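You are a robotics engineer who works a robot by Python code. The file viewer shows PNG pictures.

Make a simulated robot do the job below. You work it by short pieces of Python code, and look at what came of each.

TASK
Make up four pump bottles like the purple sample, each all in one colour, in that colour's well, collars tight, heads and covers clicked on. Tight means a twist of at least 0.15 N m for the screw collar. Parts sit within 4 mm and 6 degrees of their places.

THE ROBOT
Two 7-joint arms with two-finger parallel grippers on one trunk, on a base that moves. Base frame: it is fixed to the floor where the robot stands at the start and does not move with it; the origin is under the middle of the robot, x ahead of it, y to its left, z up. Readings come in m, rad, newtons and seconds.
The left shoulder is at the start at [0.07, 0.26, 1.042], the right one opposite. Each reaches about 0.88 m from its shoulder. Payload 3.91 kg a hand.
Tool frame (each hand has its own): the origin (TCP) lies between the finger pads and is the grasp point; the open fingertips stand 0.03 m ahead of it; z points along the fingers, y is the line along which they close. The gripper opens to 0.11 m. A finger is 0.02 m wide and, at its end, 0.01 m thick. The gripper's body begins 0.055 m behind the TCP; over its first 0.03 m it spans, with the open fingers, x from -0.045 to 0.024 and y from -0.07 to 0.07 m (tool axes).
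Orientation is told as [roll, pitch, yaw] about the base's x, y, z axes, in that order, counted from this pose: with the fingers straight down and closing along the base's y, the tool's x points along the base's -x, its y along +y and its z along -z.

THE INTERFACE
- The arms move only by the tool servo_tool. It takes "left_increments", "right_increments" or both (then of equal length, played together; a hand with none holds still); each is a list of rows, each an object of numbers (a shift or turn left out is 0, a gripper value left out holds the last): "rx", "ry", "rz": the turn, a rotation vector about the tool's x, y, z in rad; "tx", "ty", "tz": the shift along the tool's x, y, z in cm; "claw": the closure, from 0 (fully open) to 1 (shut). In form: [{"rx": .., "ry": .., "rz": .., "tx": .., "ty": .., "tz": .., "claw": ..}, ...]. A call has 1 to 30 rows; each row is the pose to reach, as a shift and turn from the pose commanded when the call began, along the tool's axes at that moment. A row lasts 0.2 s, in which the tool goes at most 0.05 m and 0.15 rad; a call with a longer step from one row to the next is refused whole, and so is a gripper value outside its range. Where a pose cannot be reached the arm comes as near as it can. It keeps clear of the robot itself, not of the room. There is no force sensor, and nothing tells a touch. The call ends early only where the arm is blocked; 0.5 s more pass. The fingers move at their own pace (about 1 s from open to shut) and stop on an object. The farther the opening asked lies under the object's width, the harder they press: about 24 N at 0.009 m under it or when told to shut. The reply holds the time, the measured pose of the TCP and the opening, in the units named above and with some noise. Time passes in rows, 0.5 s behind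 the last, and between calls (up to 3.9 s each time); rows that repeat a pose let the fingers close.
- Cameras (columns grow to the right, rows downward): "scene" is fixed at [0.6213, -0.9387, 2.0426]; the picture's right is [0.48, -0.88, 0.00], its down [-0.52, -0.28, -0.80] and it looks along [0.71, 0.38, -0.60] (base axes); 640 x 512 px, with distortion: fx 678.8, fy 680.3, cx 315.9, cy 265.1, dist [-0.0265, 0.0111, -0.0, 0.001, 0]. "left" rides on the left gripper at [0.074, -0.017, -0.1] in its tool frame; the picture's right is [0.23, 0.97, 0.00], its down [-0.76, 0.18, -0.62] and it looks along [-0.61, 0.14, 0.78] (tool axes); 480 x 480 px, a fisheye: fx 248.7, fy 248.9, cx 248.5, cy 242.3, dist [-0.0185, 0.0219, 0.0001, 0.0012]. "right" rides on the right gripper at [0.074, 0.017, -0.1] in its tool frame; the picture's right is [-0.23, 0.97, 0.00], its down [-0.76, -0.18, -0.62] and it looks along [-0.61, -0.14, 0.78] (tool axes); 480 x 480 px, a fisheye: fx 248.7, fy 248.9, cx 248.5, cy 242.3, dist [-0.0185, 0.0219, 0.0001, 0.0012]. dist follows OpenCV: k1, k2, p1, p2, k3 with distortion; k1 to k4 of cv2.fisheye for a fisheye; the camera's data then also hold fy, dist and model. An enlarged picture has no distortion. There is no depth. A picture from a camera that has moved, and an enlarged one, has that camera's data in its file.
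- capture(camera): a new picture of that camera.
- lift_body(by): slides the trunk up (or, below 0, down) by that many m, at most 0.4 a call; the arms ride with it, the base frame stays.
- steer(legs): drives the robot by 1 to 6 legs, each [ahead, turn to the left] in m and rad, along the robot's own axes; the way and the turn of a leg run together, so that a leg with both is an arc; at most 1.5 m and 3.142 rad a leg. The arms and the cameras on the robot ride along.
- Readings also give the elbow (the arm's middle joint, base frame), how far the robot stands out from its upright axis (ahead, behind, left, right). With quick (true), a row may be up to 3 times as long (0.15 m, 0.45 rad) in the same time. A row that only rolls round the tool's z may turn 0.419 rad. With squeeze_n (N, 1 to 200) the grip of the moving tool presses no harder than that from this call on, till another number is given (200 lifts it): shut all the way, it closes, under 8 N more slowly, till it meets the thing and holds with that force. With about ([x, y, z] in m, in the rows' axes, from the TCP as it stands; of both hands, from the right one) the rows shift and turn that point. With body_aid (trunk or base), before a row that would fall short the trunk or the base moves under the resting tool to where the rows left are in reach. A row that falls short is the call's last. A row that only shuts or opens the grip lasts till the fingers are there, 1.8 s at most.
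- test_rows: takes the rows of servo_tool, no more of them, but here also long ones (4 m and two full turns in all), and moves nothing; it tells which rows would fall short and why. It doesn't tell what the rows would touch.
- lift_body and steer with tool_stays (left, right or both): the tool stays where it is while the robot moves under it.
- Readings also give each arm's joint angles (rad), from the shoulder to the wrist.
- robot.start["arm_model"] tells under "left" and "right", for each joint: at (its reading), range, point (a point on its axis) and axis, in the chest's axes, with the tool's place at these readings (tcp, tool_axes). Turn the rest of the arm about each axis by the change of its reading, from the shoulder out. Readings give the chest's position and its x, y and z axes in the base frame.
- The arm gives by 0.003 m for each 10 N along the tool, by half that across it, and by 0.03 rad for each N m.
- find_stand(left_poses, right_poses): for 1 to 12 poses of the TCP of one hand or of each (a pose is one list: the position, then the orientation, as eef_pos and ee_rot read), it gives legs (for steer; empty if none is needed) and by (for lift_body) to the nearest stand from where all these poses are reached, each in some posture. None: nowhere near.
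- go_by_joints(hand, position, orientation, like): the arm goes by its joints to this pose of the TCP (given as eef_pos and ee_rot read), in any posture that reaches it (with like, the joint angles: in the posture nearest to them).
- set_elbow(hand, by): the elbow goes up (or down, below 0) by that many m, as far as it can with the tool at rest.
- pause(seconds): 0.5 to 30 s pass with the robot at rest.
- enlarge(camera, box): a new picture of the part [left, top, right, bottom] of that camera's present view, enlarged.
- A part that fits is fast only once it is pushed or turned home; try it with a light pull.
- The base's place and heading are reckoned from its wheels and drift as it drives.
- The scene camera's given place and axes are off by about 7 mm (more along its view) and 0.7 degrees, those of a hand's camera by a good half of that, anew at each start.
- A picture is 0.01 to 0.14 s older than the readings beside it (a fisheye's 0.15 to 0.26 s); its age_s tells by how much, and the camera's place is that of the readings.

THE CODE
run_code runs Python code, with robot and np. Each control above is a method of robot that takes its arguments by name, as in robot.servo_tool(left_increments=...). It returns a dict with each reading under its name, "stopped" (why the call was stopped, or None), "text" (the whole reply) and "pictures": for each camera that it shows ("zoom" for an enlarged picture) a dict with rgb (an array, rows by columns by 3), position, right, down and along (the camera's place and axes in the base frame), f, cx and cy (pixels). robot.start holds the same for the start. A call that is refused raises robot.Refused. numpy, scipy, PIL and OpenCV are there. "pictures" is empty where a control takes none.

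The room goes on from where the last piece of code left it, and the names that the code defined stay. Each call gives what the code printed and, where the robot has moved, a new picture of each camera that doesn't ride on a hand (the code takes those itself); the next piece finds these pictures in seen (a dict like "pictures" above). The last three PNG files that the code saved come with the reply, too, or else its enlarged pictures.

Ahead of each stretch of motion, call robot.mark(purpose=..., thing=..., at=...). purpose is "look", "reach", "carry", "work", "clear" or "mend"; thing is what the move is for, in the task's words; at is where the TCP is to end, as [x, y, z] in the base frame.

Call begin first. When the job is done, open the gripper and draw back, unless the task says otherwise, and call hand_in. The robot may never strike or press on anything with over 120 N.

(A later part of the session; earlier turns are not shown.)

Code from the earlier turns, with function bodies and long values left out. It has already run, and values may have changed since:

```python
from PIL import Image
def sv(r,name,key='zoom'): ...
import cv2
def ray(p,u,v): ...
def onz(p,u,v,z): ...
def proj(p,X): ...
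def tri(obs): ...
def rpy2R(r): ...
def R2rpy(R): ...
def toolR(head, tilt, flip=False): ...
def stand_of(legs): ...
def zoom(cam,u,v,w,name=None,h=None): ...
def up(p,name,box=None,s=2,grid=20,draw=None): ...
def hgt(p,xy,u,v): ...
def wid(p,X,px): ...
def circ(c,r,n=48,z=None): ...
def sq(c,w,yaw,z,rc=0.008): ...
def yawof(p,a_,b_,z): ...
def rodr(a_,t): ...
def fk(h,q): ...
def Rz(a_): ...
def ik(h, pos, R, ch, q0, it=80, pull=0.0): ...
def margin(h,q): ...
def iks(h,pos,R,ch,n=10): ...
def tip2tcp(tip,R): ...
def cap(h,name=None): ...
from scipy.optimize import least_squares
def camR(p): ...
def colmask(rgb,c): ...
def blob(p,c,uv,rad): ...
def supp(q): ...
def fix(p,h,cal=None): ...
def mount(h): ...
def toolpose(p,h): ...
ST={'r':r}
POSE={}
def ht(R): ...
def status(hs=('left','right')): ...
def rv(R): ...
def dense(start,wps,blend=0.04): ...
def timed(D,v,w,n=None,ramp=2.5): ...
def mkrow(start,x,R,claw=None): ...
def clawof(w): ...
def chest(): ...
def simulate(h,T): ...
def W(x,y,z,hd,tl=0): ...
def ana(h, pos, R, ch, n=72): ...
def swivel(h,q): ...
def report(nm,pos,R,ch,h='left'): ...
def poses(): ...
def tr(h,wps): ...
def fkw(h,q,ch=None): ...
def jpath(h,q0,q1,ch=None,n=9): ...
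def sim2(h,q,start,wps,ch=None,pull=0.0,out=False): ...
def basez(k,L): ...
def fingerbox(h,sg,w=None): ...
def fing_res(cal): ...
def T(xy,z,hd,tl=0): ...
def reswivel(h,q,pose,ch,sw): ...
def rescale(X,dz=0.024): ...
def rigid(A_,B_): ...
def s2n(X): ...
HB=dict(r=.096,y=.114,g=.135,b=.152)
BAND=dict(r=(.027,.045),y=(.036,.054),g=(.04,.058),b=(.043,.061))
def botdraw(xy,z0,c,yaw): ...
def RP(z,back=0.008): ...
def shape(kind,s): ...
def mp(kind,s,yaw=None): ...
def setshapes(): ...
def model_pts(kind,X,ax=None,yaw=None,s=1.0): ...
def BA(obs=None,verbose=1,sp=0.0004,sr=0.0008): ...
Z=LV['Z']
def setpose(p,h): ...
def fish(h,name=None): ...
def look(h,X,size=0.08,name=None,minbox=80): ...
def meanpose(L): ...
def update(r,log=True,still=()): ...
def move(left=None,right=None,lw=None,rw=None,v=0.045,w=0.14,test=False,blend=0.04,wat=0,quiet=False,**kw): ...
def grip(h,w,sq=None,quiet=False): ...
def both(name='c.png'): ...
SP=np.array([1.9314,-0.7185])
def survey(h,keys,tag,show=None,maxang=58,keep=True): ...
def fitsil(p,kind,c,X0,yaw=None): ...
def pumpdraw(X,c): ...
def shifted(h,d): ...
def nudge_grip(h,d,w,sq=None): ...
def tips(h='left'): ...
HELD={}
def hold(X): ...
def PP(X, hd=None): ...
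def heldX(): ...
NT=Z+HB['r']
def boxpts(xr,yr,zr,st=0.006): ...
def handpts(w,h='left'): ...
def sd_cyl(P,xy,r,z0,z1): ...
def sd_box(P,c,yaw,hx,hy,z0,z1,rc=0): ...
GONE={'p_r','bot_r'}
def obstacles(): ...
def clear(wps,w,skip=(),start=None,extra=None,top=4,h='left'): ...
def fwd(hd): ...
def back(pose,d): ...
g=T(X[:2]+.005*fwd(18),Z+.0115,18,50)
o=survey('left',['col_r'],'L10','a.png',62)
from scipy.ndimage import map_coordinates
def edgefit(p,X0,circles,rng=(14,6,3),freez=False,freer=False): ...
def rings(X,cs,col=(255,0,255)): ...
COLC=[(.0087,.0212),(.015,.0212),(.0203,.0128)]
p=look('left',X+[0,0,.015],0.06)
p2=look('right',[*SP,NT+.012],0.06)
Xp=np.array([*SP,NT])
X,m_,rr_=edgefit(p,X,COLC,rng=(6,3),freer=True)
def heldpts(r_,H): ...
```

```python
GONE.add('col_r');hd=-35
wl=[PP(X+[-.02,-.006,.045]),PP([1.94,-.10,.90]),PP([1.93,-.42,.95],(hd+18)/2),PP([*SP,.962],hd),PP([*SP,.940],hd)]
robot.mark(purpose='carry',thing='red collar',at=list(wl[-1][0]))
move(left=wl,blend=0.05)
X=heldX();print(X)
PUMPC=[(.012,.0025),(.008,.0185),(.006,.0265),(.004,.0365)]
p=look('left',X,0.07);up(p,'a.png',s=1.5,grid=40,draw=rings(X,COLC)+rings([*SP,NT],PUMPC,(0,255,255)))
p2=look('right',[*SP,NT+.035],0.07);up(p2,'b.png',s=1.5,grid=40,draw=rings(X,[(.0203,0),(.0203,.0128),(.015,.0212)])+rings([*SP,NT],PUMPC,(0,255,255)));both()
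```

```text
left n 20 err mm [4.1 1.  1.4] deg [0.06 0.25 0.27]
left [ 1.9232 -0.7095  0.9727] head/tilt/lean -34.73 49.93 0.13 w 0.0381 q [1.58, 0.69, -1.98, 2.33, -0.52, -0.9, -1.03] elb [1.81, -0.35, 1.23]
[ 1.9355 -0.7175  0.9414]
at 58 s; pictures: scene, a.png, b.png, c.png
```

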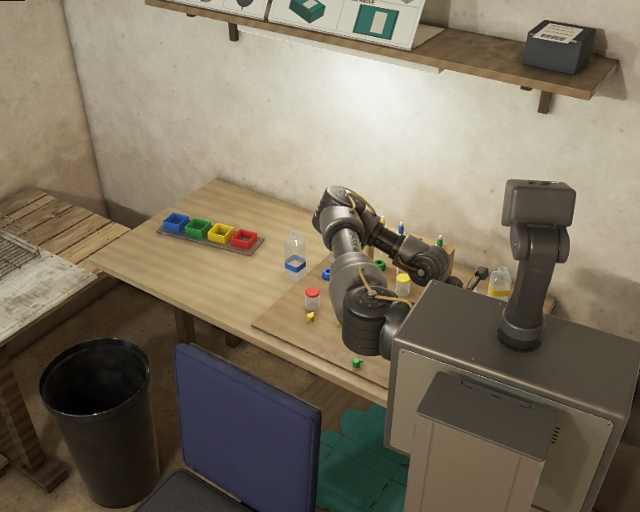

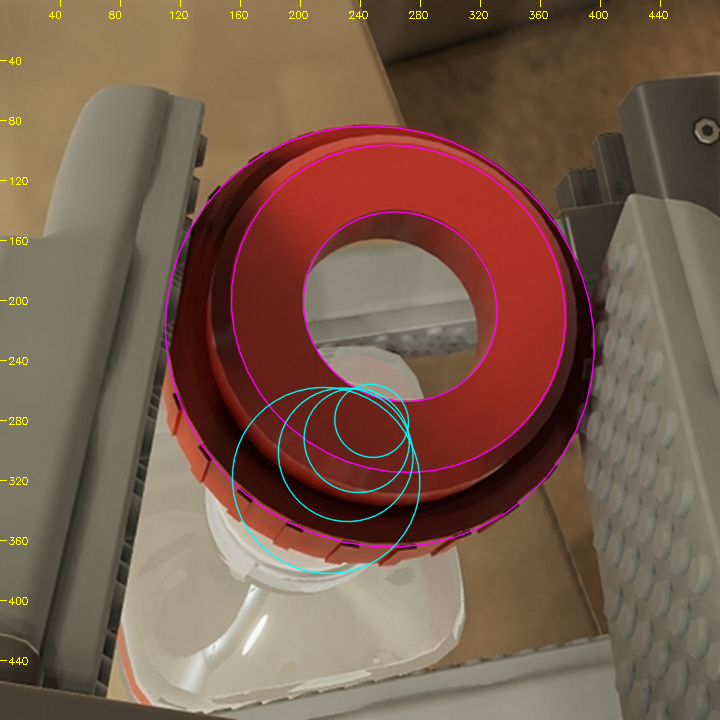

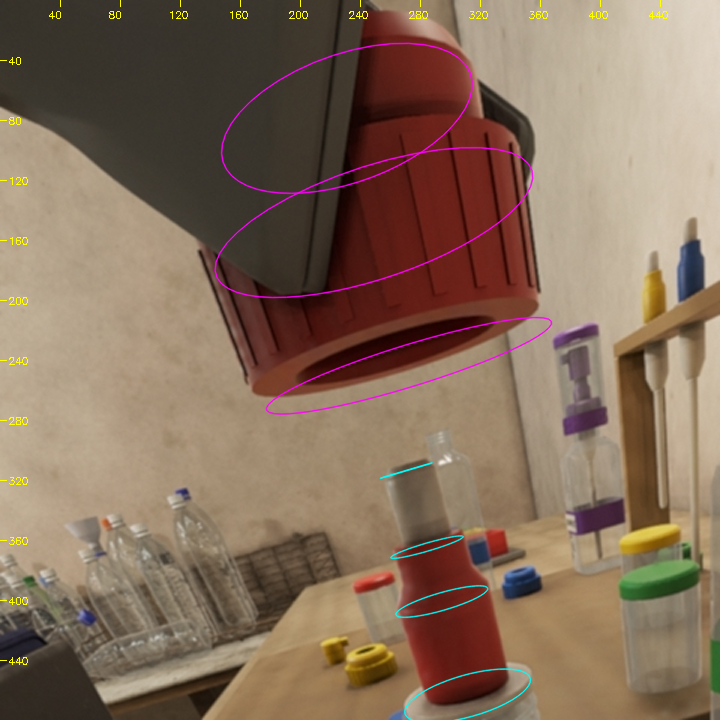

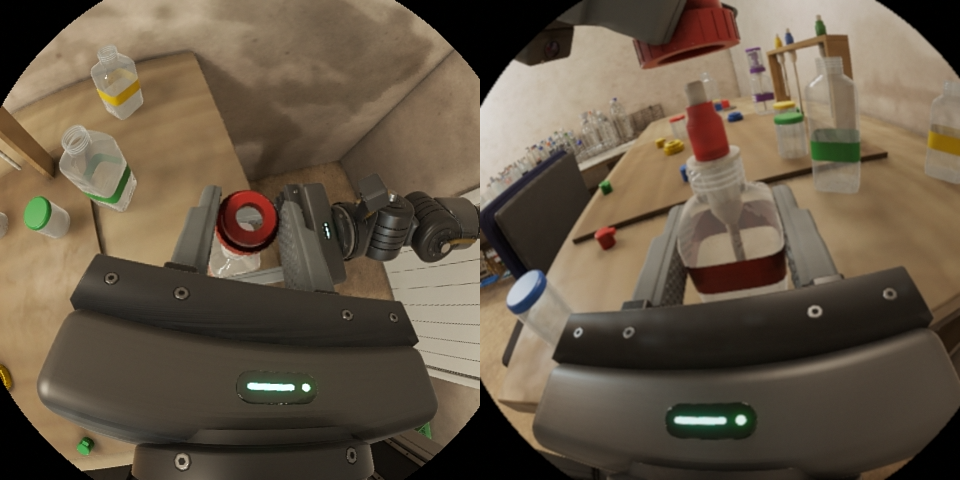

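```python
def lat(p,u,v,xy):
    o,d=ray(p,u,v);f=d[:2]/np.linalg.norm(d[:2]);rt=np.array([f[1],-f[0]]);return round(float((o[:2]-np.array(xy[:2]))@rt*1000),1),hgt(p,xy,u,v)
print('collar',lat(p2,263,230,SP),'stem',lat(p2,277,312,SP),'neck L',onz(p,203,327,NT)[:2]-SP)
d=[-.0024,.001]
robot.mark(purpose='carry',thing='red collar',at=list(POSE['left'][0]+[*d,-.052]))
move(left=[shifted('left',[*d,-.008]),shifted('left',[*d,-.052])],v=0.014)
X=heldX();print(X)
p=look('left',X,0.07);up(p,'a.png',s=1.5,grid=40,draw=rings(X,COLC)+rings([*SP,NT],PUMPC,(0,255,255)))
p2=look('right',[*SP,NT+.008],0.07);up(p2,'b.png',s=1.5,grid=40,draw=rings(X,[(.0203,0),(.0203,.0128),(.015,.0212)])+rings([*SP,NT],PUMPC+[(.0122,-.015)],(0,255,255)))
```

```text
collar (3.0, 0.9439) stem (1.5, 0.9307) neck L [0.0001 0.0027]
left n 7 err mm [-2.9 -0.8  1.1] deg [ 0.08 -0.16  0.08]
left [ 1.9178 -0.7093  0.9218] head/tilt/lean -34.65 50.02 -0.03 w 0.0382 q [1.36, 0.73, -1.95, 2.26, -0.28, -0.94, -1.37] elb [1.79, -0.34, 1.16]
[ 1.9302 -0.7171  0.8905]
at 60 s; pictures: scene, a.png, b.png
```

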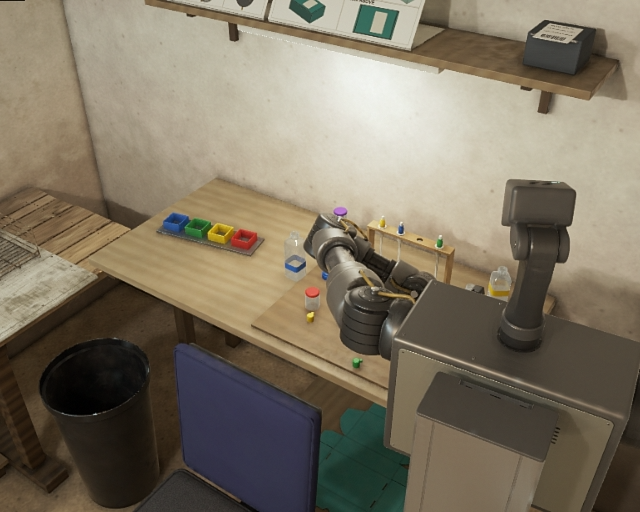

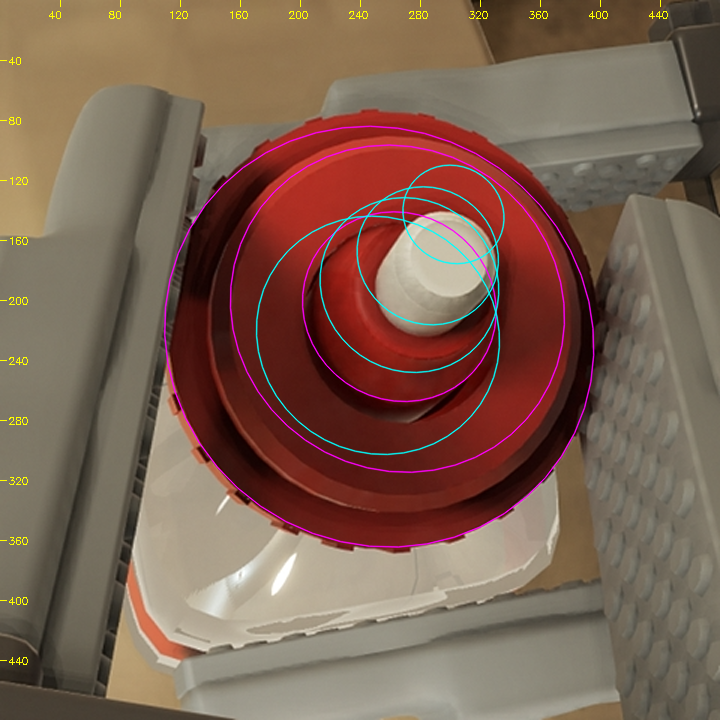

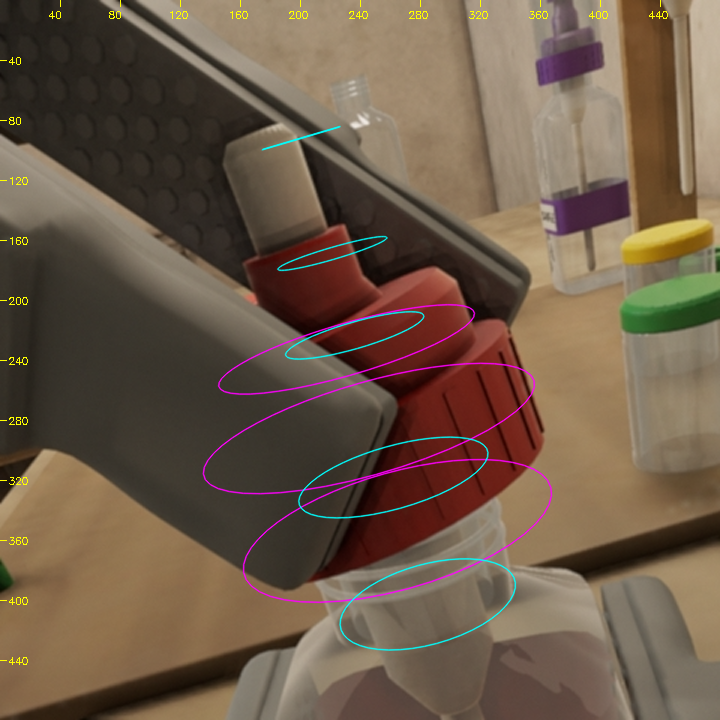

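```python
robot.mark(purpose='clear',thing='red collar',at=list(POSE['left'][0]))
grip('left',0.058)
def spotviews(X,cs,zc=.008,sz=.07):
    global p,p2
    p=look('left',[*SP,NT+zc],sz);up(p,'a.png',s=1.5,grid=40,draw=rings(X,cs)+rings([*SP,NT],PUMPC[-1:],(0,255,255)))
    p2=look('right',[*SP,NT+zc],sz);up(p2,'b.png',s=1.5,grid=40,draw=rings(X,cs)+rings([*SP,NT],PUMPC[-1:]+[(.0122,-.015)],(0,255,255)))
COLS=[(.0203,0),(.0203,.0128),(.015,.0212)]
spotviews([*SP,NT-.004],COLS)
```

```text
left [ 1.9178 -0.7092  0.9216] head/tilt/lean -34.66 50.01 -0.01 w 0.0583 q [1.36, 0.73, -1.95, 2.26, -0.28, -0.94, -1.37] elb [1.79, -0.34, 1.16]
at 61 s; pictures: scene, a.png, b.png
```

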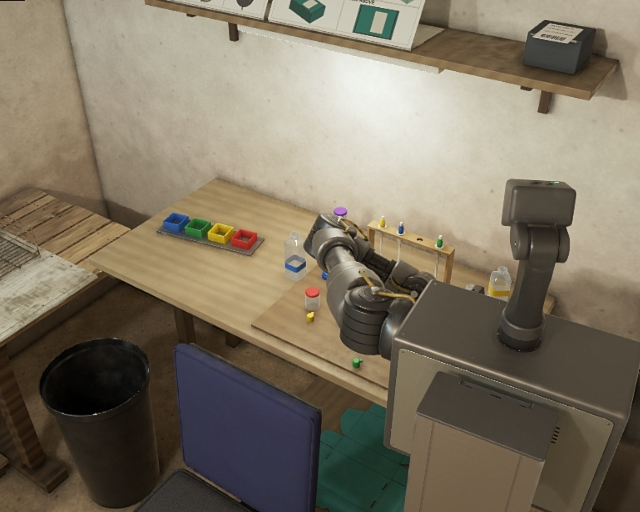

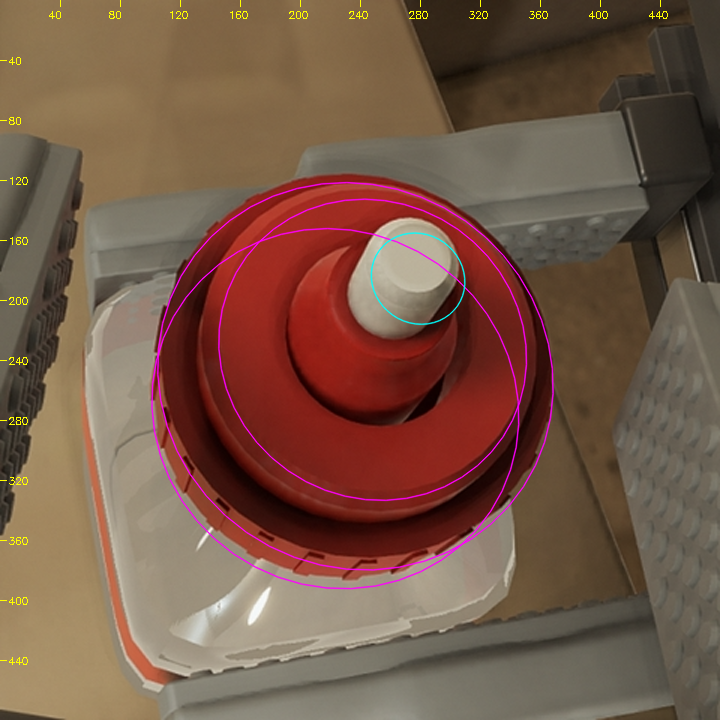

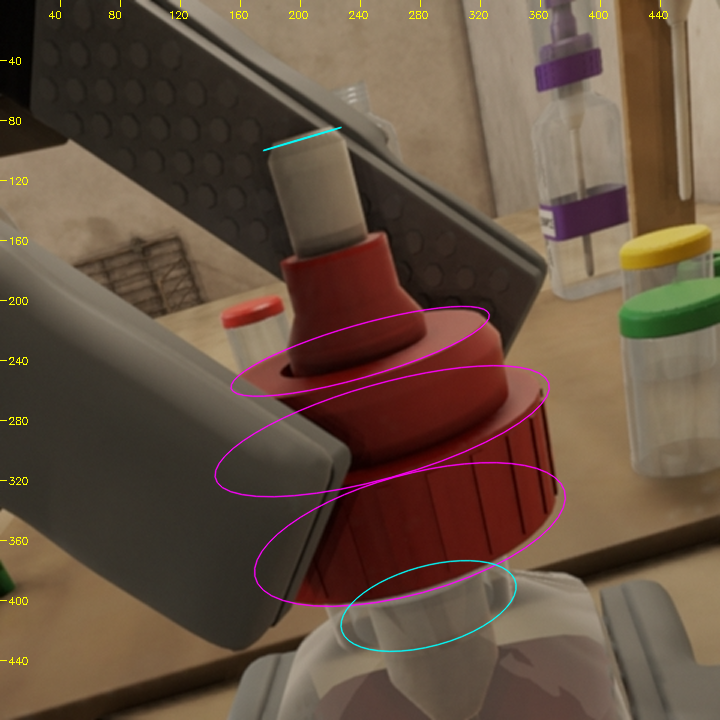

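```python
Xc,m_,rr_=edgefit(p,[*SP,NT-.0045],[(.0152,.0212),(.0203,.0128)],rng=(16,6,3));print(Xc,m_)
CX=np.array([1.9313,-0.7178]);zc=NT-.0045
wl=[T(CX,zc+.014,20,22),T(CX,zc+.014,75,0),T(CX,zc+.010,120,0),T(CX,zc+.002,160,0)]
print(clear(wl,.058));move(left=wl,test=True)
```

```text
[ 1.9325 -0.7193  0.8898] 0.5
[('other', 27), ('cov_b', 88), ('bot_g', 89), ('table', 93)]
left 28 rows; sim [ 1.5985  0.2875 -1.7857  1.7429 -1.3622 -0.0088  2.6744] 0.00016868801782091205
left hand would fall short: row 25, 26, 27, 28 (row 25: joint 3, 7 at its end (1 is at the shoulder); short by 0.003 m and 0.785 rad; another posture of the arm reaches the last pose; with body_aid the robot looks for a place from which the rows are in reach)
at 61 s; pictures: scene
```

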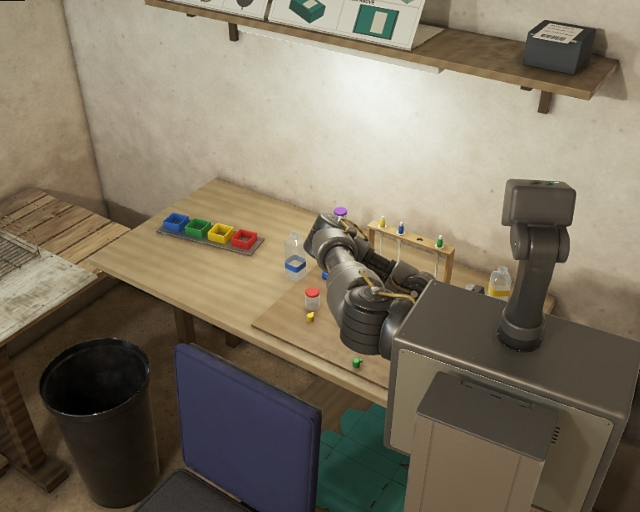

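```python
def mkrows(start,TT,claws=None):
    out=[];prev=np.zeros(3)
    for i,(x,R) in enumerate(TT):
        t=start[1].T@(x-start[0])*100;w=rv(start[1].T@R);n=np.linalg.norm(w)
        if n>1e-6: w=min([w*(1+k*2*np.pi/n) for k in(-1,0,1)],key=lambda c:np.linalg.norm(c-prev))
        prev=w;d=dict(tx=t[0],ty=t[1],tz=t[2],rx=w[0],ry=w[1],rz=w[2])
        if claws is not None and claws[i] is not None: d['claw']=claws[i]
        out.append({k:round(float(x_),5) for k,x_ in d.items()})
    return out
def move(left=None,right=None,lw=None,rw=None,v=0.045,w=0.14,test=False,blend=0.04,wat=0,quiet=False,**kw):
    Ds={h:dense(POSE[h],x,blend) for h,x in (('left',left),('right',right)) if x is not None}
    n=max(timed(D,v,w) for D in Ds.values());T={h:timed(D,v,w,n) for h,D in Ds.items()}
    wd={'left':lw,'right':rw}
    for h in wd:
        if wd[h] is not None and h not in T: T[h]=[POSE[h]]*n
    idx=np.unique(np.linspace(0,n-1,min(n,30)).round().astype(int))
    tt=robot.test_rows(**{h+'_increments':mkrows(POSE[h],[T[h][i] for i in idx]) for h in Ds})['text']
    if test or 'every row is in reach' not in tt:
        for h in Ds: print(h,n,'rows; sim',*sim2(h,np.array(ST['r'][h+'_joint angles']),POSE[h],left if h=='left' else right))
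        print(tt)
        if not test: raise RuntimeError('not in reach; nothing moved')
        return
    starts={h:POSE[h] for h in T};parts=np.array_split(np.arange(n),int(np.ceil(n/30)))
    for idx in parts:
        a_={h+'_increments':mkrows(starts[h],[T[h][i] for i in idx],[clawof(wd[h]) if (wd[h] is not None and i>=wat*(n-1)) else None for i in idx]) for h in T}
        r=robot.servo_tool(**a_,**kw);starts={h:T[h][idx[-1]] for h in T}
        if r['stopped']: break
    update(r,still=[h for h in POSE if h not in Ds])
    extra=[l for l in r['text'].split('\n') if not any(l.startswith(k) for k in ('t:','left_','right_','trunk','robot x','stands','chest','left joints','right joints'))]
    if extra: print(extra)
    for h in Ds:
        x,R=Ds[h][-1];print(h,'n',n,'err mm',((POSE[h][0]-x)*1000).round(1),'deg',np.degrees(rv(POSE[h][1]@R.T)).round(2))
    if not quiet: status(list(T))
    if r['stopped']: raise RuntimeError(r['stopped'])
    return r
CX=np.array([1.9318,-0.7186])
wl=[T(CX,zc+.014,20,22),T(CX,zc+.014,75,0),T(CX,zc+.010,120,0),T(CX,zc+.002,160,0)]
move(left=wl,test=True)
```

```text
left 28 rows; sim [ 1.5969  0.2854 -1.7831  1.7391 -1.3645 -0.0092  2.6728] 0.00016930437015428562
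every row is in reach
at 61 s; pictures: scene
```

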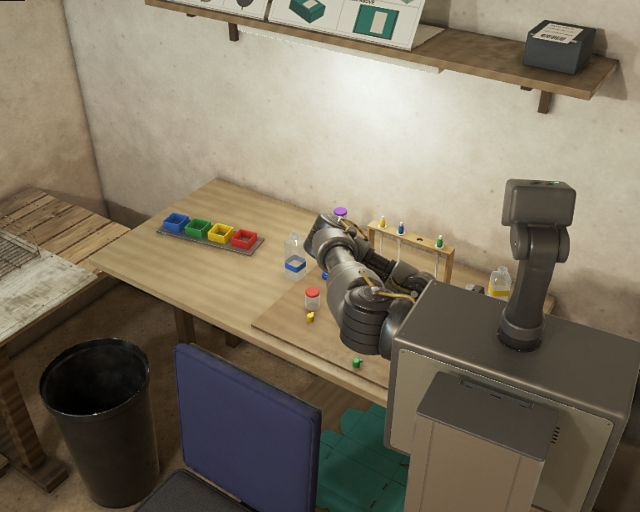

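```python
robot.mark(purpose='reach',thing='red collar',at=list(wl[-1][0]))
move(left=wl,lw=0.06)
spotviews([*CX,zc],COLS);print(tips());both()
```

```text
left n 28 err mm [-0.1  1.1 -0.7] deg [-0.07 -0.08 -0.18]
left [ 1.9317 -0.7175  0.9211] head/tilt/lean 159.82 -0.1 -0.04 w 0.0604 q [1.67, 0.27, -1.89, 1.76, -1.26, 0.04, 2.7] elb [1.87, -0.5, 1.26]
[ 1.9318 -0.7176  0.8911]
at 67 s; pictures: scene, a.png, b.png, c.png
```

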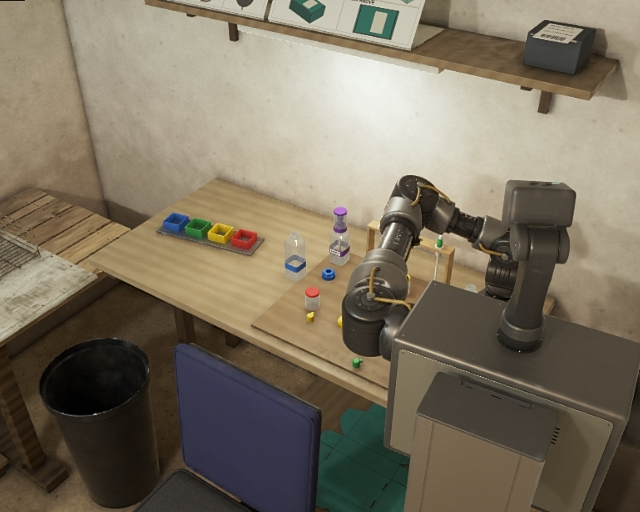

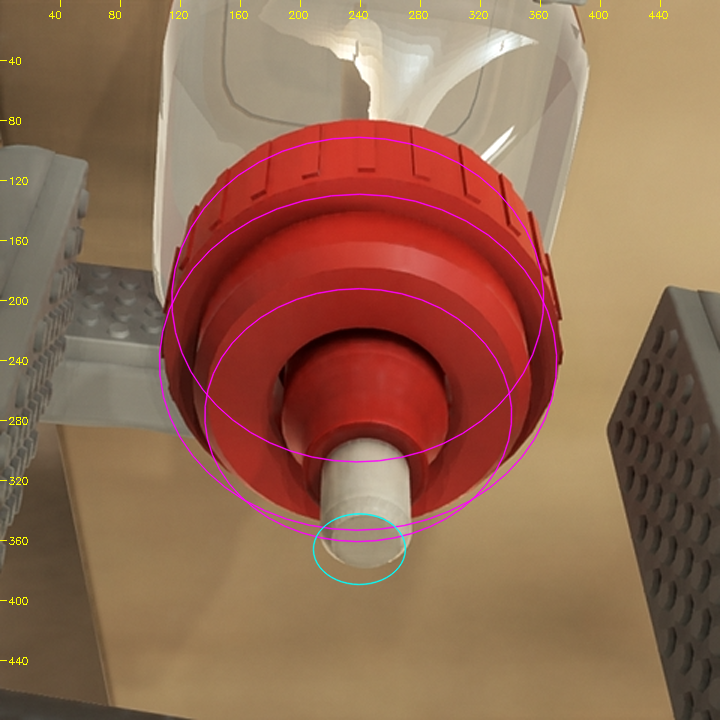

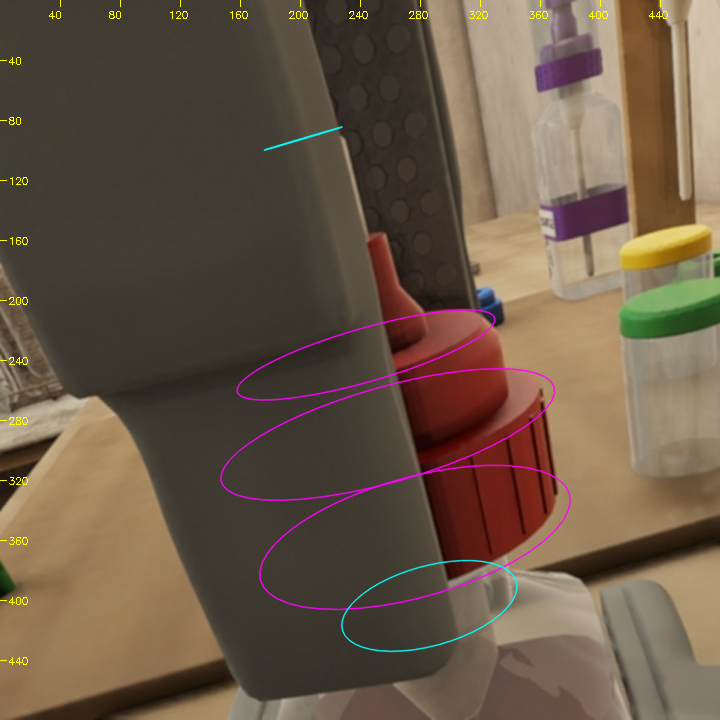

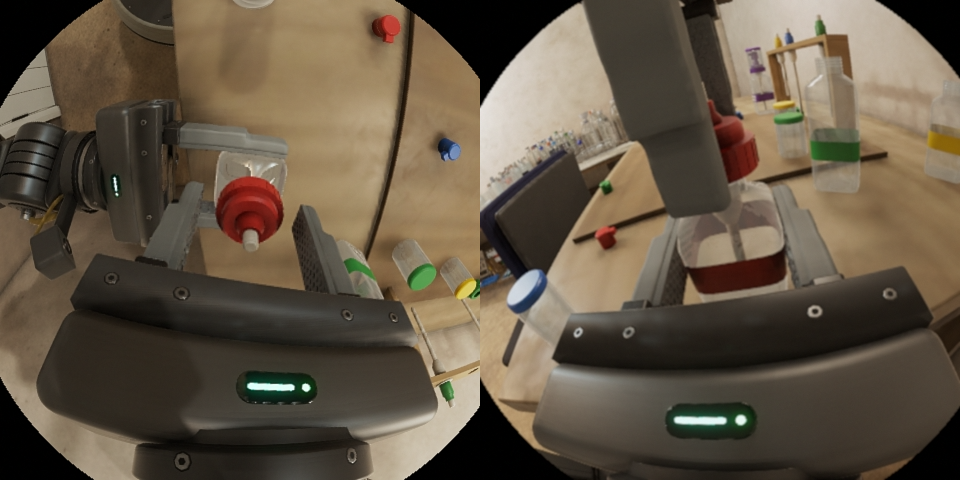

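```python
X0=onz(p,243,264,zc+.0212)-[0,0,.0212]
cs=[(.0152,.0212),(.0203,.0128,160,60),(.0203,0,160,45),(.0088,.0212,160,80)]
for fz in(False,True):
    X,m_,_=edgefit(p,X0,cs,rng=(6,3,3),freez=fz);print(X,m_,'tool',POSE['left'][1].T@(X-POSE['left'][0]))
up(p,'a.png',s=1.5,grid=40,draw=rings(X,cs))
x,R=POSE['left'];fe=x+R@[0,-.0302-.0105,.03];print('finger edge model',fe,'seen',lat(p2,229,457,fe),'collar',lat(p2,270,355,CX))
up(p2,'b.png',s=1.5,grid=40,draw=[(fingerbox('left',s_),(0,255,0)) for s_ in(1,-1)])
```

```text
[ 1.9299 -0.7179  0.8898] 0.0 tool [ 0.0017 -0.001   0.0313]
[ 1.9305 -0.718   0.8886] 0.0 tool [ 0.001  -0.0009  0.0326]
finger edge model [ 1.9177 -0.7558  0.8912] seen (-0.3, 0.8921) collar (-0.9, 0.8895)
at 67 s; pictures: a.png, b.png
```

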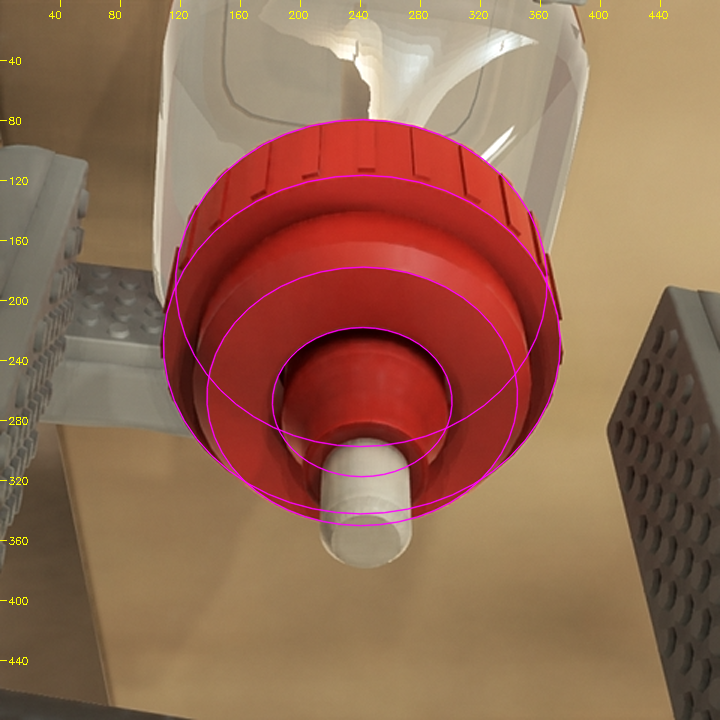

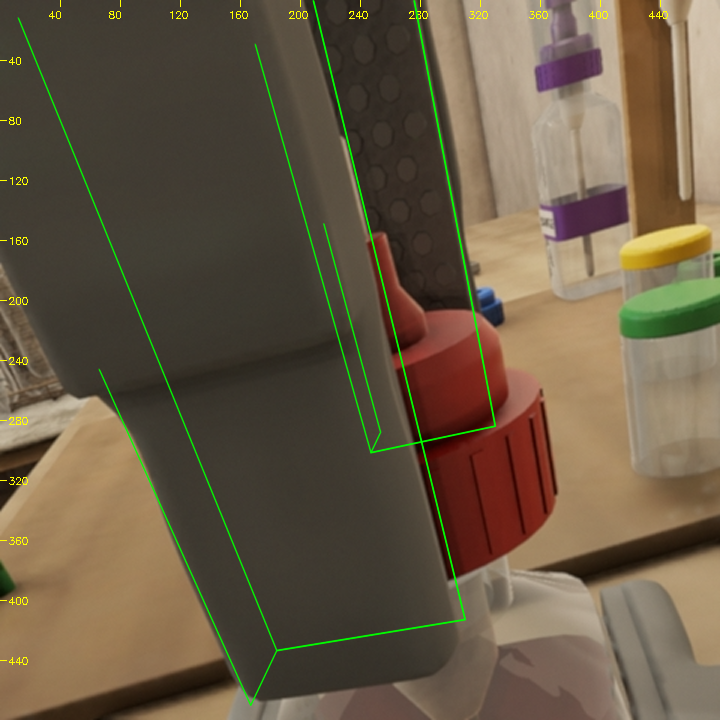

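```python
robot.mark(purpose='work',thing='red collar',at=list(POSE['left'][0]))
def bgref(): return zoom('right',300,95,110)
def bgshift(a_,b_):
    ga,gb=[cv2.cvtColor(x['rgb'],cv2.COLOR_RGB2GRAY).astype(np.float32) for x in(a_,b_)]
    box=(250,60,470,330);t=ga[box[1]:box[3]-40,box[0]:box[2]-40];res=cv2.matchTemplate(gb,t,cv2.TM_CCOEFF_NORMED);_,mx,_,(x,y)=cv2.minMaxLoc(res)
    def sub(a1,a2,a3): return .5*(a1-a3)/(a1-2*a2+a3)
    dx=x+sub(*res[y,x-1:x+2])-box[0];dy=y+sub(*res[y-1:y+2,x])-box[1]
    u,v=(box[0]+box[2]-40)/2,(box[1]+box[3]-40)/2;d0=ray(a_,u,v)[1];d1=ray(a_,u+dx,v+dy)[1]
    return 'yaw mrad %.1f pitch %.1f match %.2f'%((np.arctan2(d0[1],d0[0])-np.arctan2(d1[1],d1[0]))*1e3,(np.arcsin(d0[2])-np.arcsin(d1[2]))*1e3,mx)
BG=bgref();Image.fromarray(BG['rgb']).save('c.png')
nudge_grip('left',POSE['left'][1]@[.0008,-.0007,.0008],0,14)
print(bgshift(BG,bgref()))
def rows(h,rs,still=None,**kw):
    r=robot.servo_tool(**{h+'_increments':rs},**kw);update(r,still=[]);status()
    ex=[l for l in r['text'].split('\n') if not any(l.startswith(k) for k in ('t:','left_','right_','trunk','robot x','stands','chest','right joints'))]
    print(ex);return r
def twist(deg,feed,press=0.0,rate=0.28,**kw):
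    a_=np.radians(deg);n=max(2,int(np.ceil(abs(a_)/rate+2)));t=np.arange(n)+.5;sp=np.minimum(1,np.minimum(t,n-t)/2);u=np.cumsum(sp)/sp.sum()
    return rows('left',[dict(rz=float(a_*x),tz=float(100*(press*min(1,(i+1)/2)+feed*x))) for i,x in enumerate(u)],**kw)
twist(120,0.0013,0.001)
print(bgshift(BG,bgref()))
spotviews([*CX,zc],COLS)
```

```text
left [ 1.9313 -0.718   0.9198] head/tilt/lean 159.79 -0.03 -0.06 w 0.0392 q [1.66, 0.27, -1.89, 1.76, -1.26, 0.03, 2.7] elb [1.87, -0.5, 1.26]
yaw mrad -0.1 pitch 0.9 match 1.00
left [ 1.9308 -0.7197  0.9197] head/tilt/lean 39.56 0.18 -0.14 w 0.0392 q [1.8, 0.2, -2.13, 1.78, -1.03, 0.11, 0.67] elb [1.87, -0.52, 1.3]
right [ 1.9284 -0.7274  0.8556] head/tilt/lean 75.17 90.21 0.04 w 0.0496 q [0.74, 0.3, -1.55, 1.43, 0.18, 0.26, -2.33] elb [1.75, -1.18, 0.96]
["left joints allow a turn about the tool's z of: [3.84, -2.443]"]
yaw mrad 0.3 pitch 4.4 match 1.00
at 71 s; pictures: scene, c.png, a.png, b.png
```

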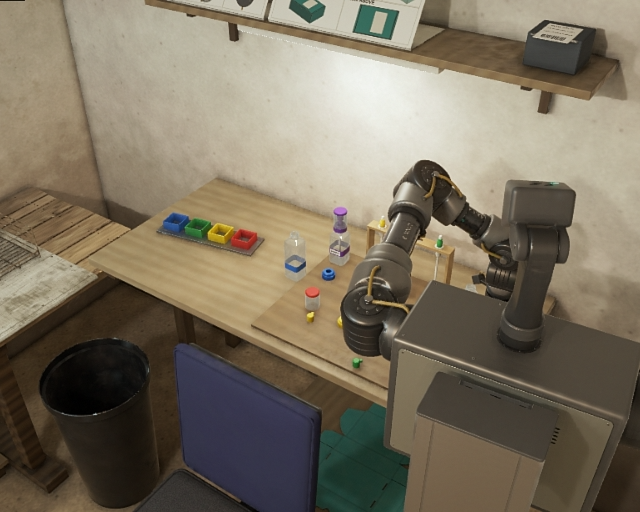

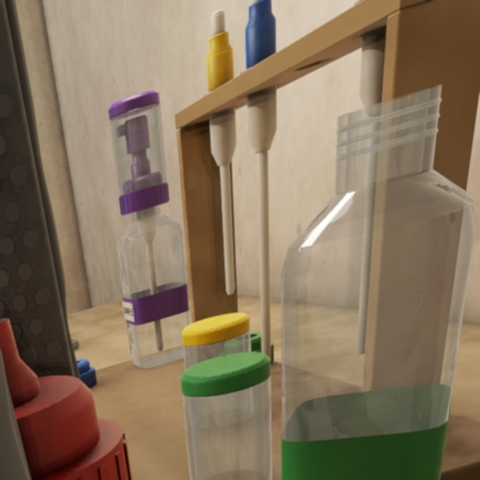

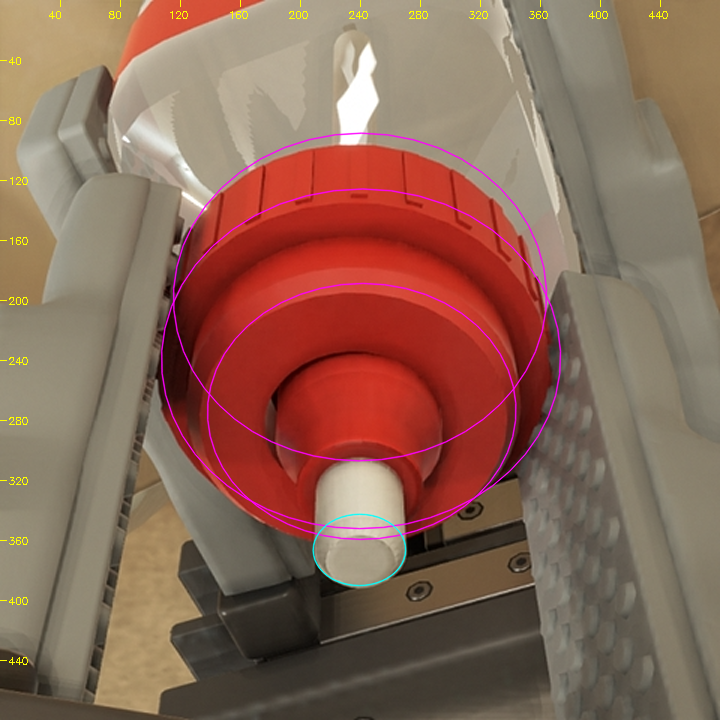

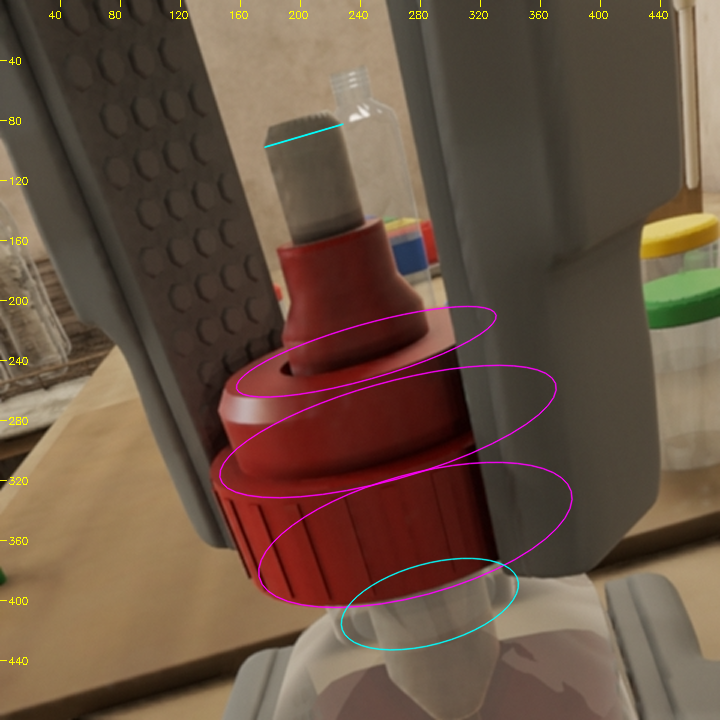

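```python
RB=[150,60,290,200]
def rz_(): return fix(setpose(robot.enlarge(camera='right',box=RB)['pictures']['zoom'],'right'),'right')
LOG=[]
def rview(name='b.png',draw=()):
    q=rz_();LOG.append(q);up(q,name,s=2,grid=40,draw=list(draw));return q
q=rview(draw=rings([*CX,zc],COLS)+rings([*SP,NT],PUMPC+[(.0122,-.015)],(0,255,255))+[(fingerbox('left',s_),(0,255,0)) for s_ in(1,-1)])
X0=onz(p,237,280,zc+.0212)-[0,0,.0212]
cs=[(.0152,.0212),(.0203,.0128,40,60),(.0203,0,40,45),(.0088,.0212,40,80)]
for fz in(False,True):
    X,m_,_=edgefit(p,X0,cs,rng=(6,3,3),freez=fz);print(X,m_,'tool',POSE['left'][1].T@(X-POSE['left'][0]))
up(p,'a.png',s=1.5,grid=40,draw=rings(X,cs))
```

```text
[ 1.9304 -0.719   0.8898] 0.0 tool [ 0.     -0.0007  0.0299]
[ 1.93   -0.7197  0.8883] 0.0 tool [-0.0007 -0.0005  0.0314]
at 71 s; pictures: b.png, a.png
```

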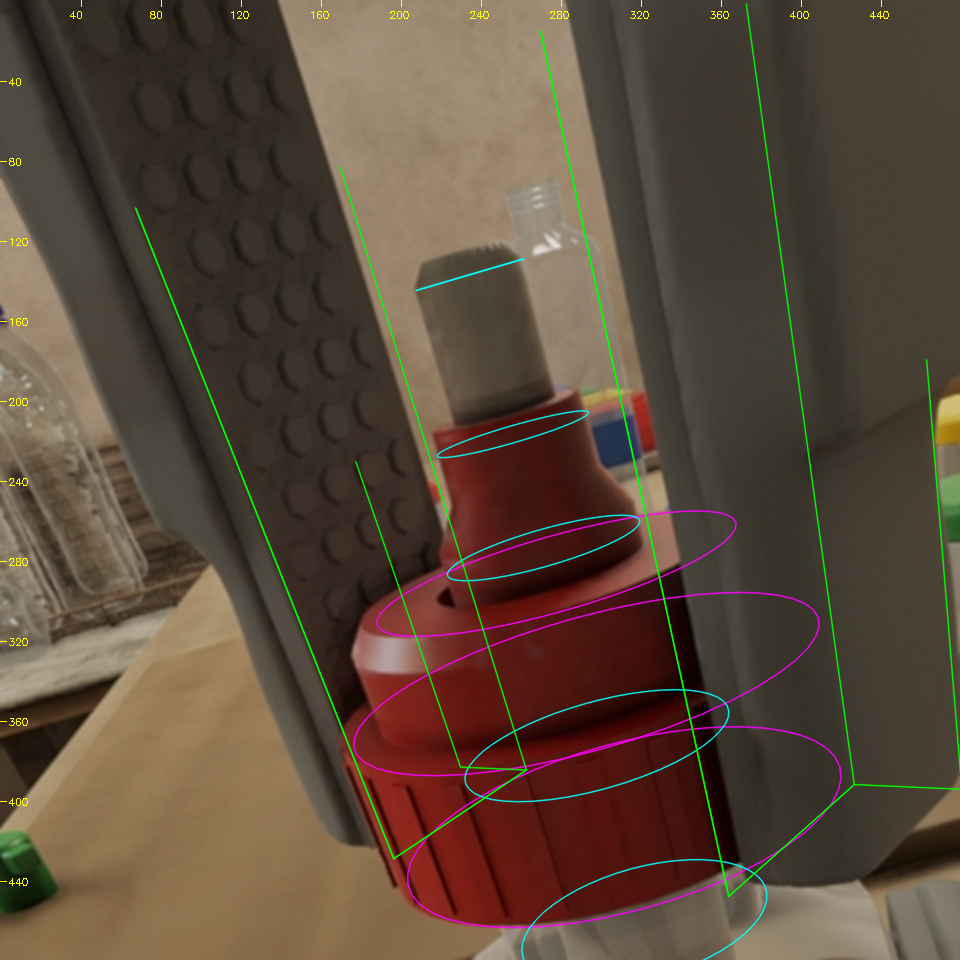

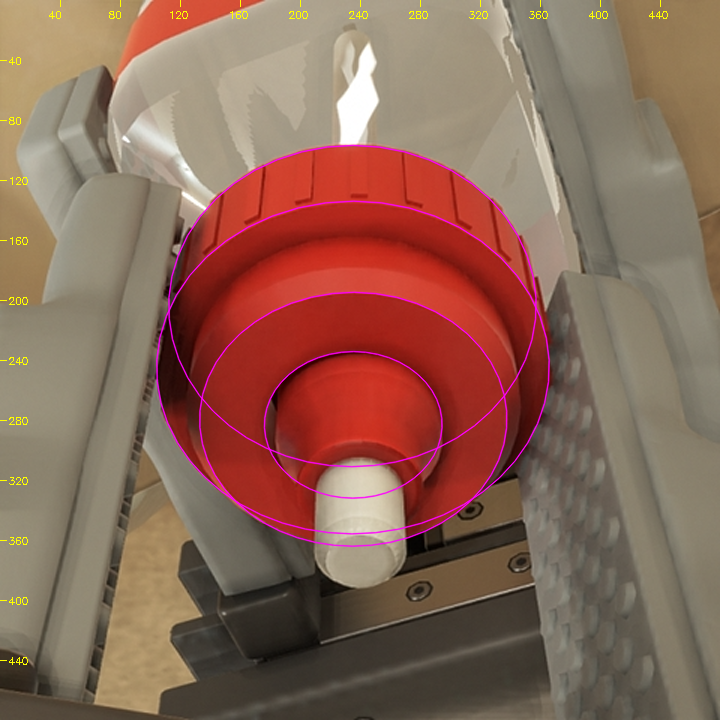

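```python
def twist(deg,feed,press=0.0,rate=0.28,side=(0,0),**kw):
    a_=np.radians(deg);n=max(2,int(np.ceil(abs(a_)/rate+2)));t=np.arange(n)+.5;sp=np.minimum(1,np.minimum(t,n-t)/2);u=np.cumsum(sp)/sp.sum()
    s=POSE['left'][1].T@[side[0],side[1],0]*100
    return rows('left',[dict(rz=float(a_*x),tx=float(s[0]*min(1,(i+1)/3)),ty=float(s[1]*min(1,(i+1)/3)),tz=float(100*(press*min(1,(i+1)/2)+feed*x))) for i,x in enumerate(u)],**kw)
pprev=p
twist(180,0.002,0.0015,side=(.0007,.0012))
print(bgshift(BG,bgref()))
q=rview(draw=rings([*CX,zc],COLS)+rings([*SP,NT],PUMPC+[(.0122,-.015)],(0,255,255)))
p=look('left',[*SP,NT+.008],.07);up(p,'a.png',s=1.5,grid=40);both()
```

```text
left [ 1.9312 -0.7192  0.916 ] head/tilt/lean -140.61 0.08 -0.07 w 0.0392 q [1.84, 0.17, -2.23, 1.79, -0.92, 0.14, -2.45] elb [1.87, -0.53, 1.32]
right [ 1.9282 -0.7257  0.8539] head/tilt/lean 75.05 89.92 -0.03 w 0.0496 q [0.74, 0.3, -1.55, 1.41, 0.18, 0.27, -2.33] elb [1.75, -1.18, 0.96]
["left joints allow a turn about the tool's z of: [0.698, -5.585]"]
yaw mrad -1.2 pitch -1.0 match 1.00
at 74 s; pictures: scene, b.png, a.png, c.png
```

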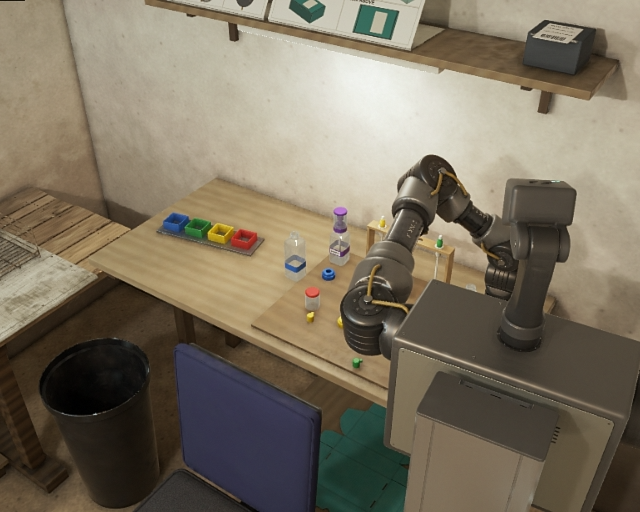

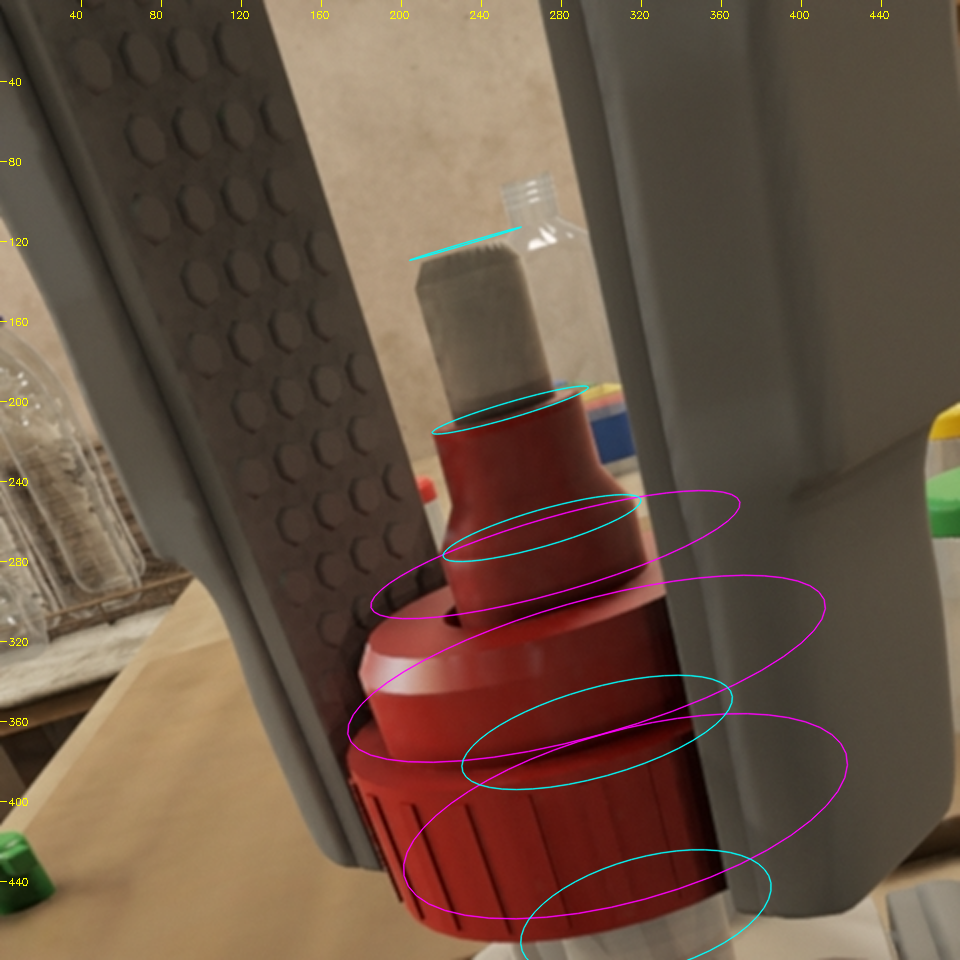

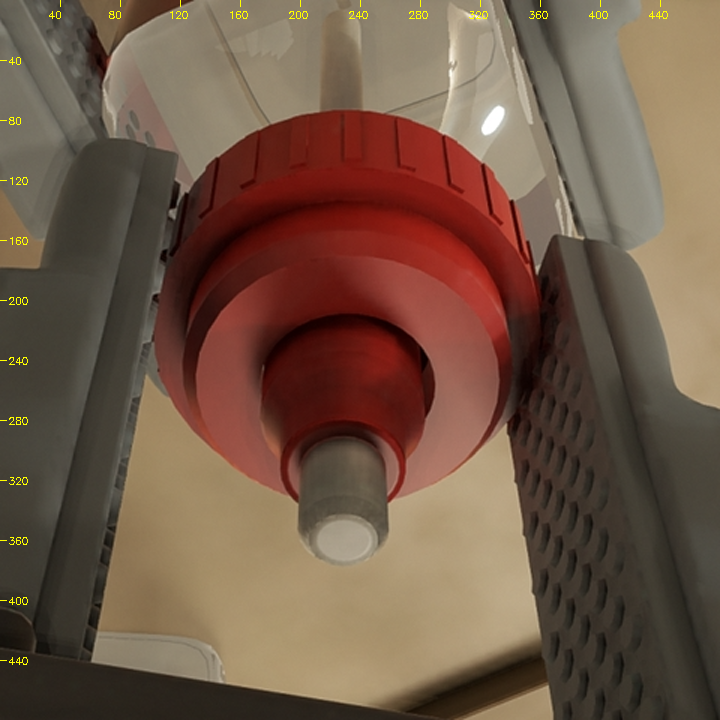

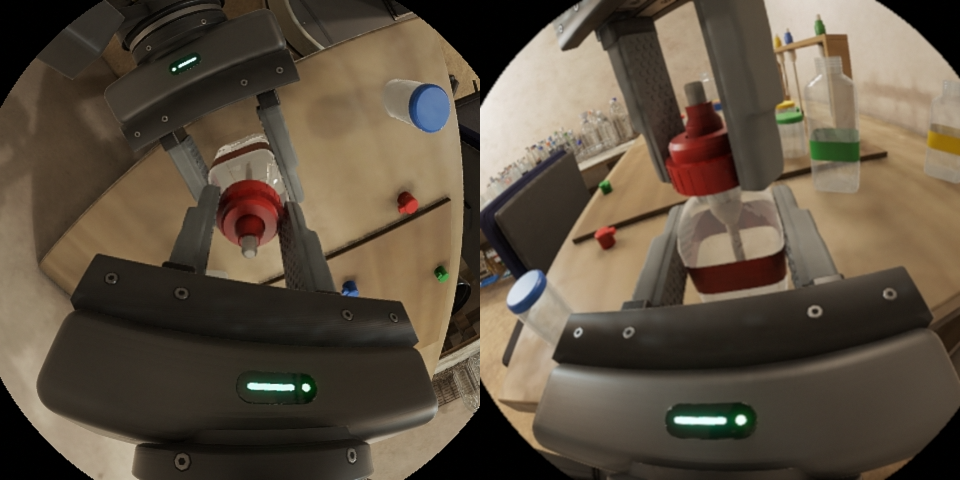

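```python
def prof(n,ramp=2):
    t=np.arange(n)+.5;sp=np.minimum(1,np.minimum(t,n-t)/ramp);return np.cumsum(sp)/sp.sum()
def rewind(deg,w=0.052,dz=0.0,sq=14,side=(0,0)):
    a_=np.radians(deg);n=int(np.ceil(a_/0.4+2));s=POSE['left'][1].T@[side[0],side[1],0]*100
    rs=[dict(claw=clawof(w))]+[dict(rz=float(-a_*x),tz=float(dz*100*x),tx=float(s[0]*x),ty=float(s[1]*x)) for x in prof(n)];rs.append(dict(rs[-1],claw=1.0))
    return rows('left',rs,squeeze_n=sq)
rewind(305,dz=-0.0005)
print(bgshift(BG,bgref()));BG2=bgref();p0=look('left',tips(),.07)
twist(140,0.0013,0.0005)
print(bgshift(BG2,bgref()))
q=rview(draw=rings([*CX,zc],COLS)+rings([*SP,NT],PUMPC+[(.0122,-.015)],(0,255,255)))
p=look('left',tips(),.07);Image.fromarray(np.hstack([p0['rgb'],p['rgb']])).save('a.png')
```

```text
left [ 1.9317 -0.718   0.9149] head/tilt/lean 164.72 0.03 -0.34 w 0.039 q [1.63, 0.27, -1.88, 1.75, -1.27, 0.01, 2.77] elb [1.87, -0.5, 1.25]
right [ 1.9282 -0.7259  0.8541] head/tilt/lean 75.09 89.79 -0.04 w 0.0496 q [0.74, 0.29, -1.55, 1.41, 0.18, 0.26, -2.33] elb [1.75, -1.18, 0.96]
["left joints allow a turn about the tool's z of: [5.934, -0.175]"]
yaw mrad -0.0 pitch -0.4 match 1.00
left [ 1.9305 -0.7186  0.9131] head/tilt/lean 24.69 -0.06 0.03 w 0.039 q [1.8, 0.19, -2.16, 1.78, -1.0, 0.11, 0.41] elb [1.88, -0.52, 1.3]
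right [ 1.9275 -0.7264  0.8542] head/tilt/lean 75.12 89.91 -0.04 w 0.0496 q [0.74, 0.3, -1.55, 1.42, 0.18, 0.26, -2.33] elb [1.76, -1.17, 0.96]
["left joints allow a turn about the tool's z of: [3.491, -2.618]"]
yaw mrad 1.1 pitch 0.5 match 1.00
at 82 s; pictures: scene, b.png, a.png
```

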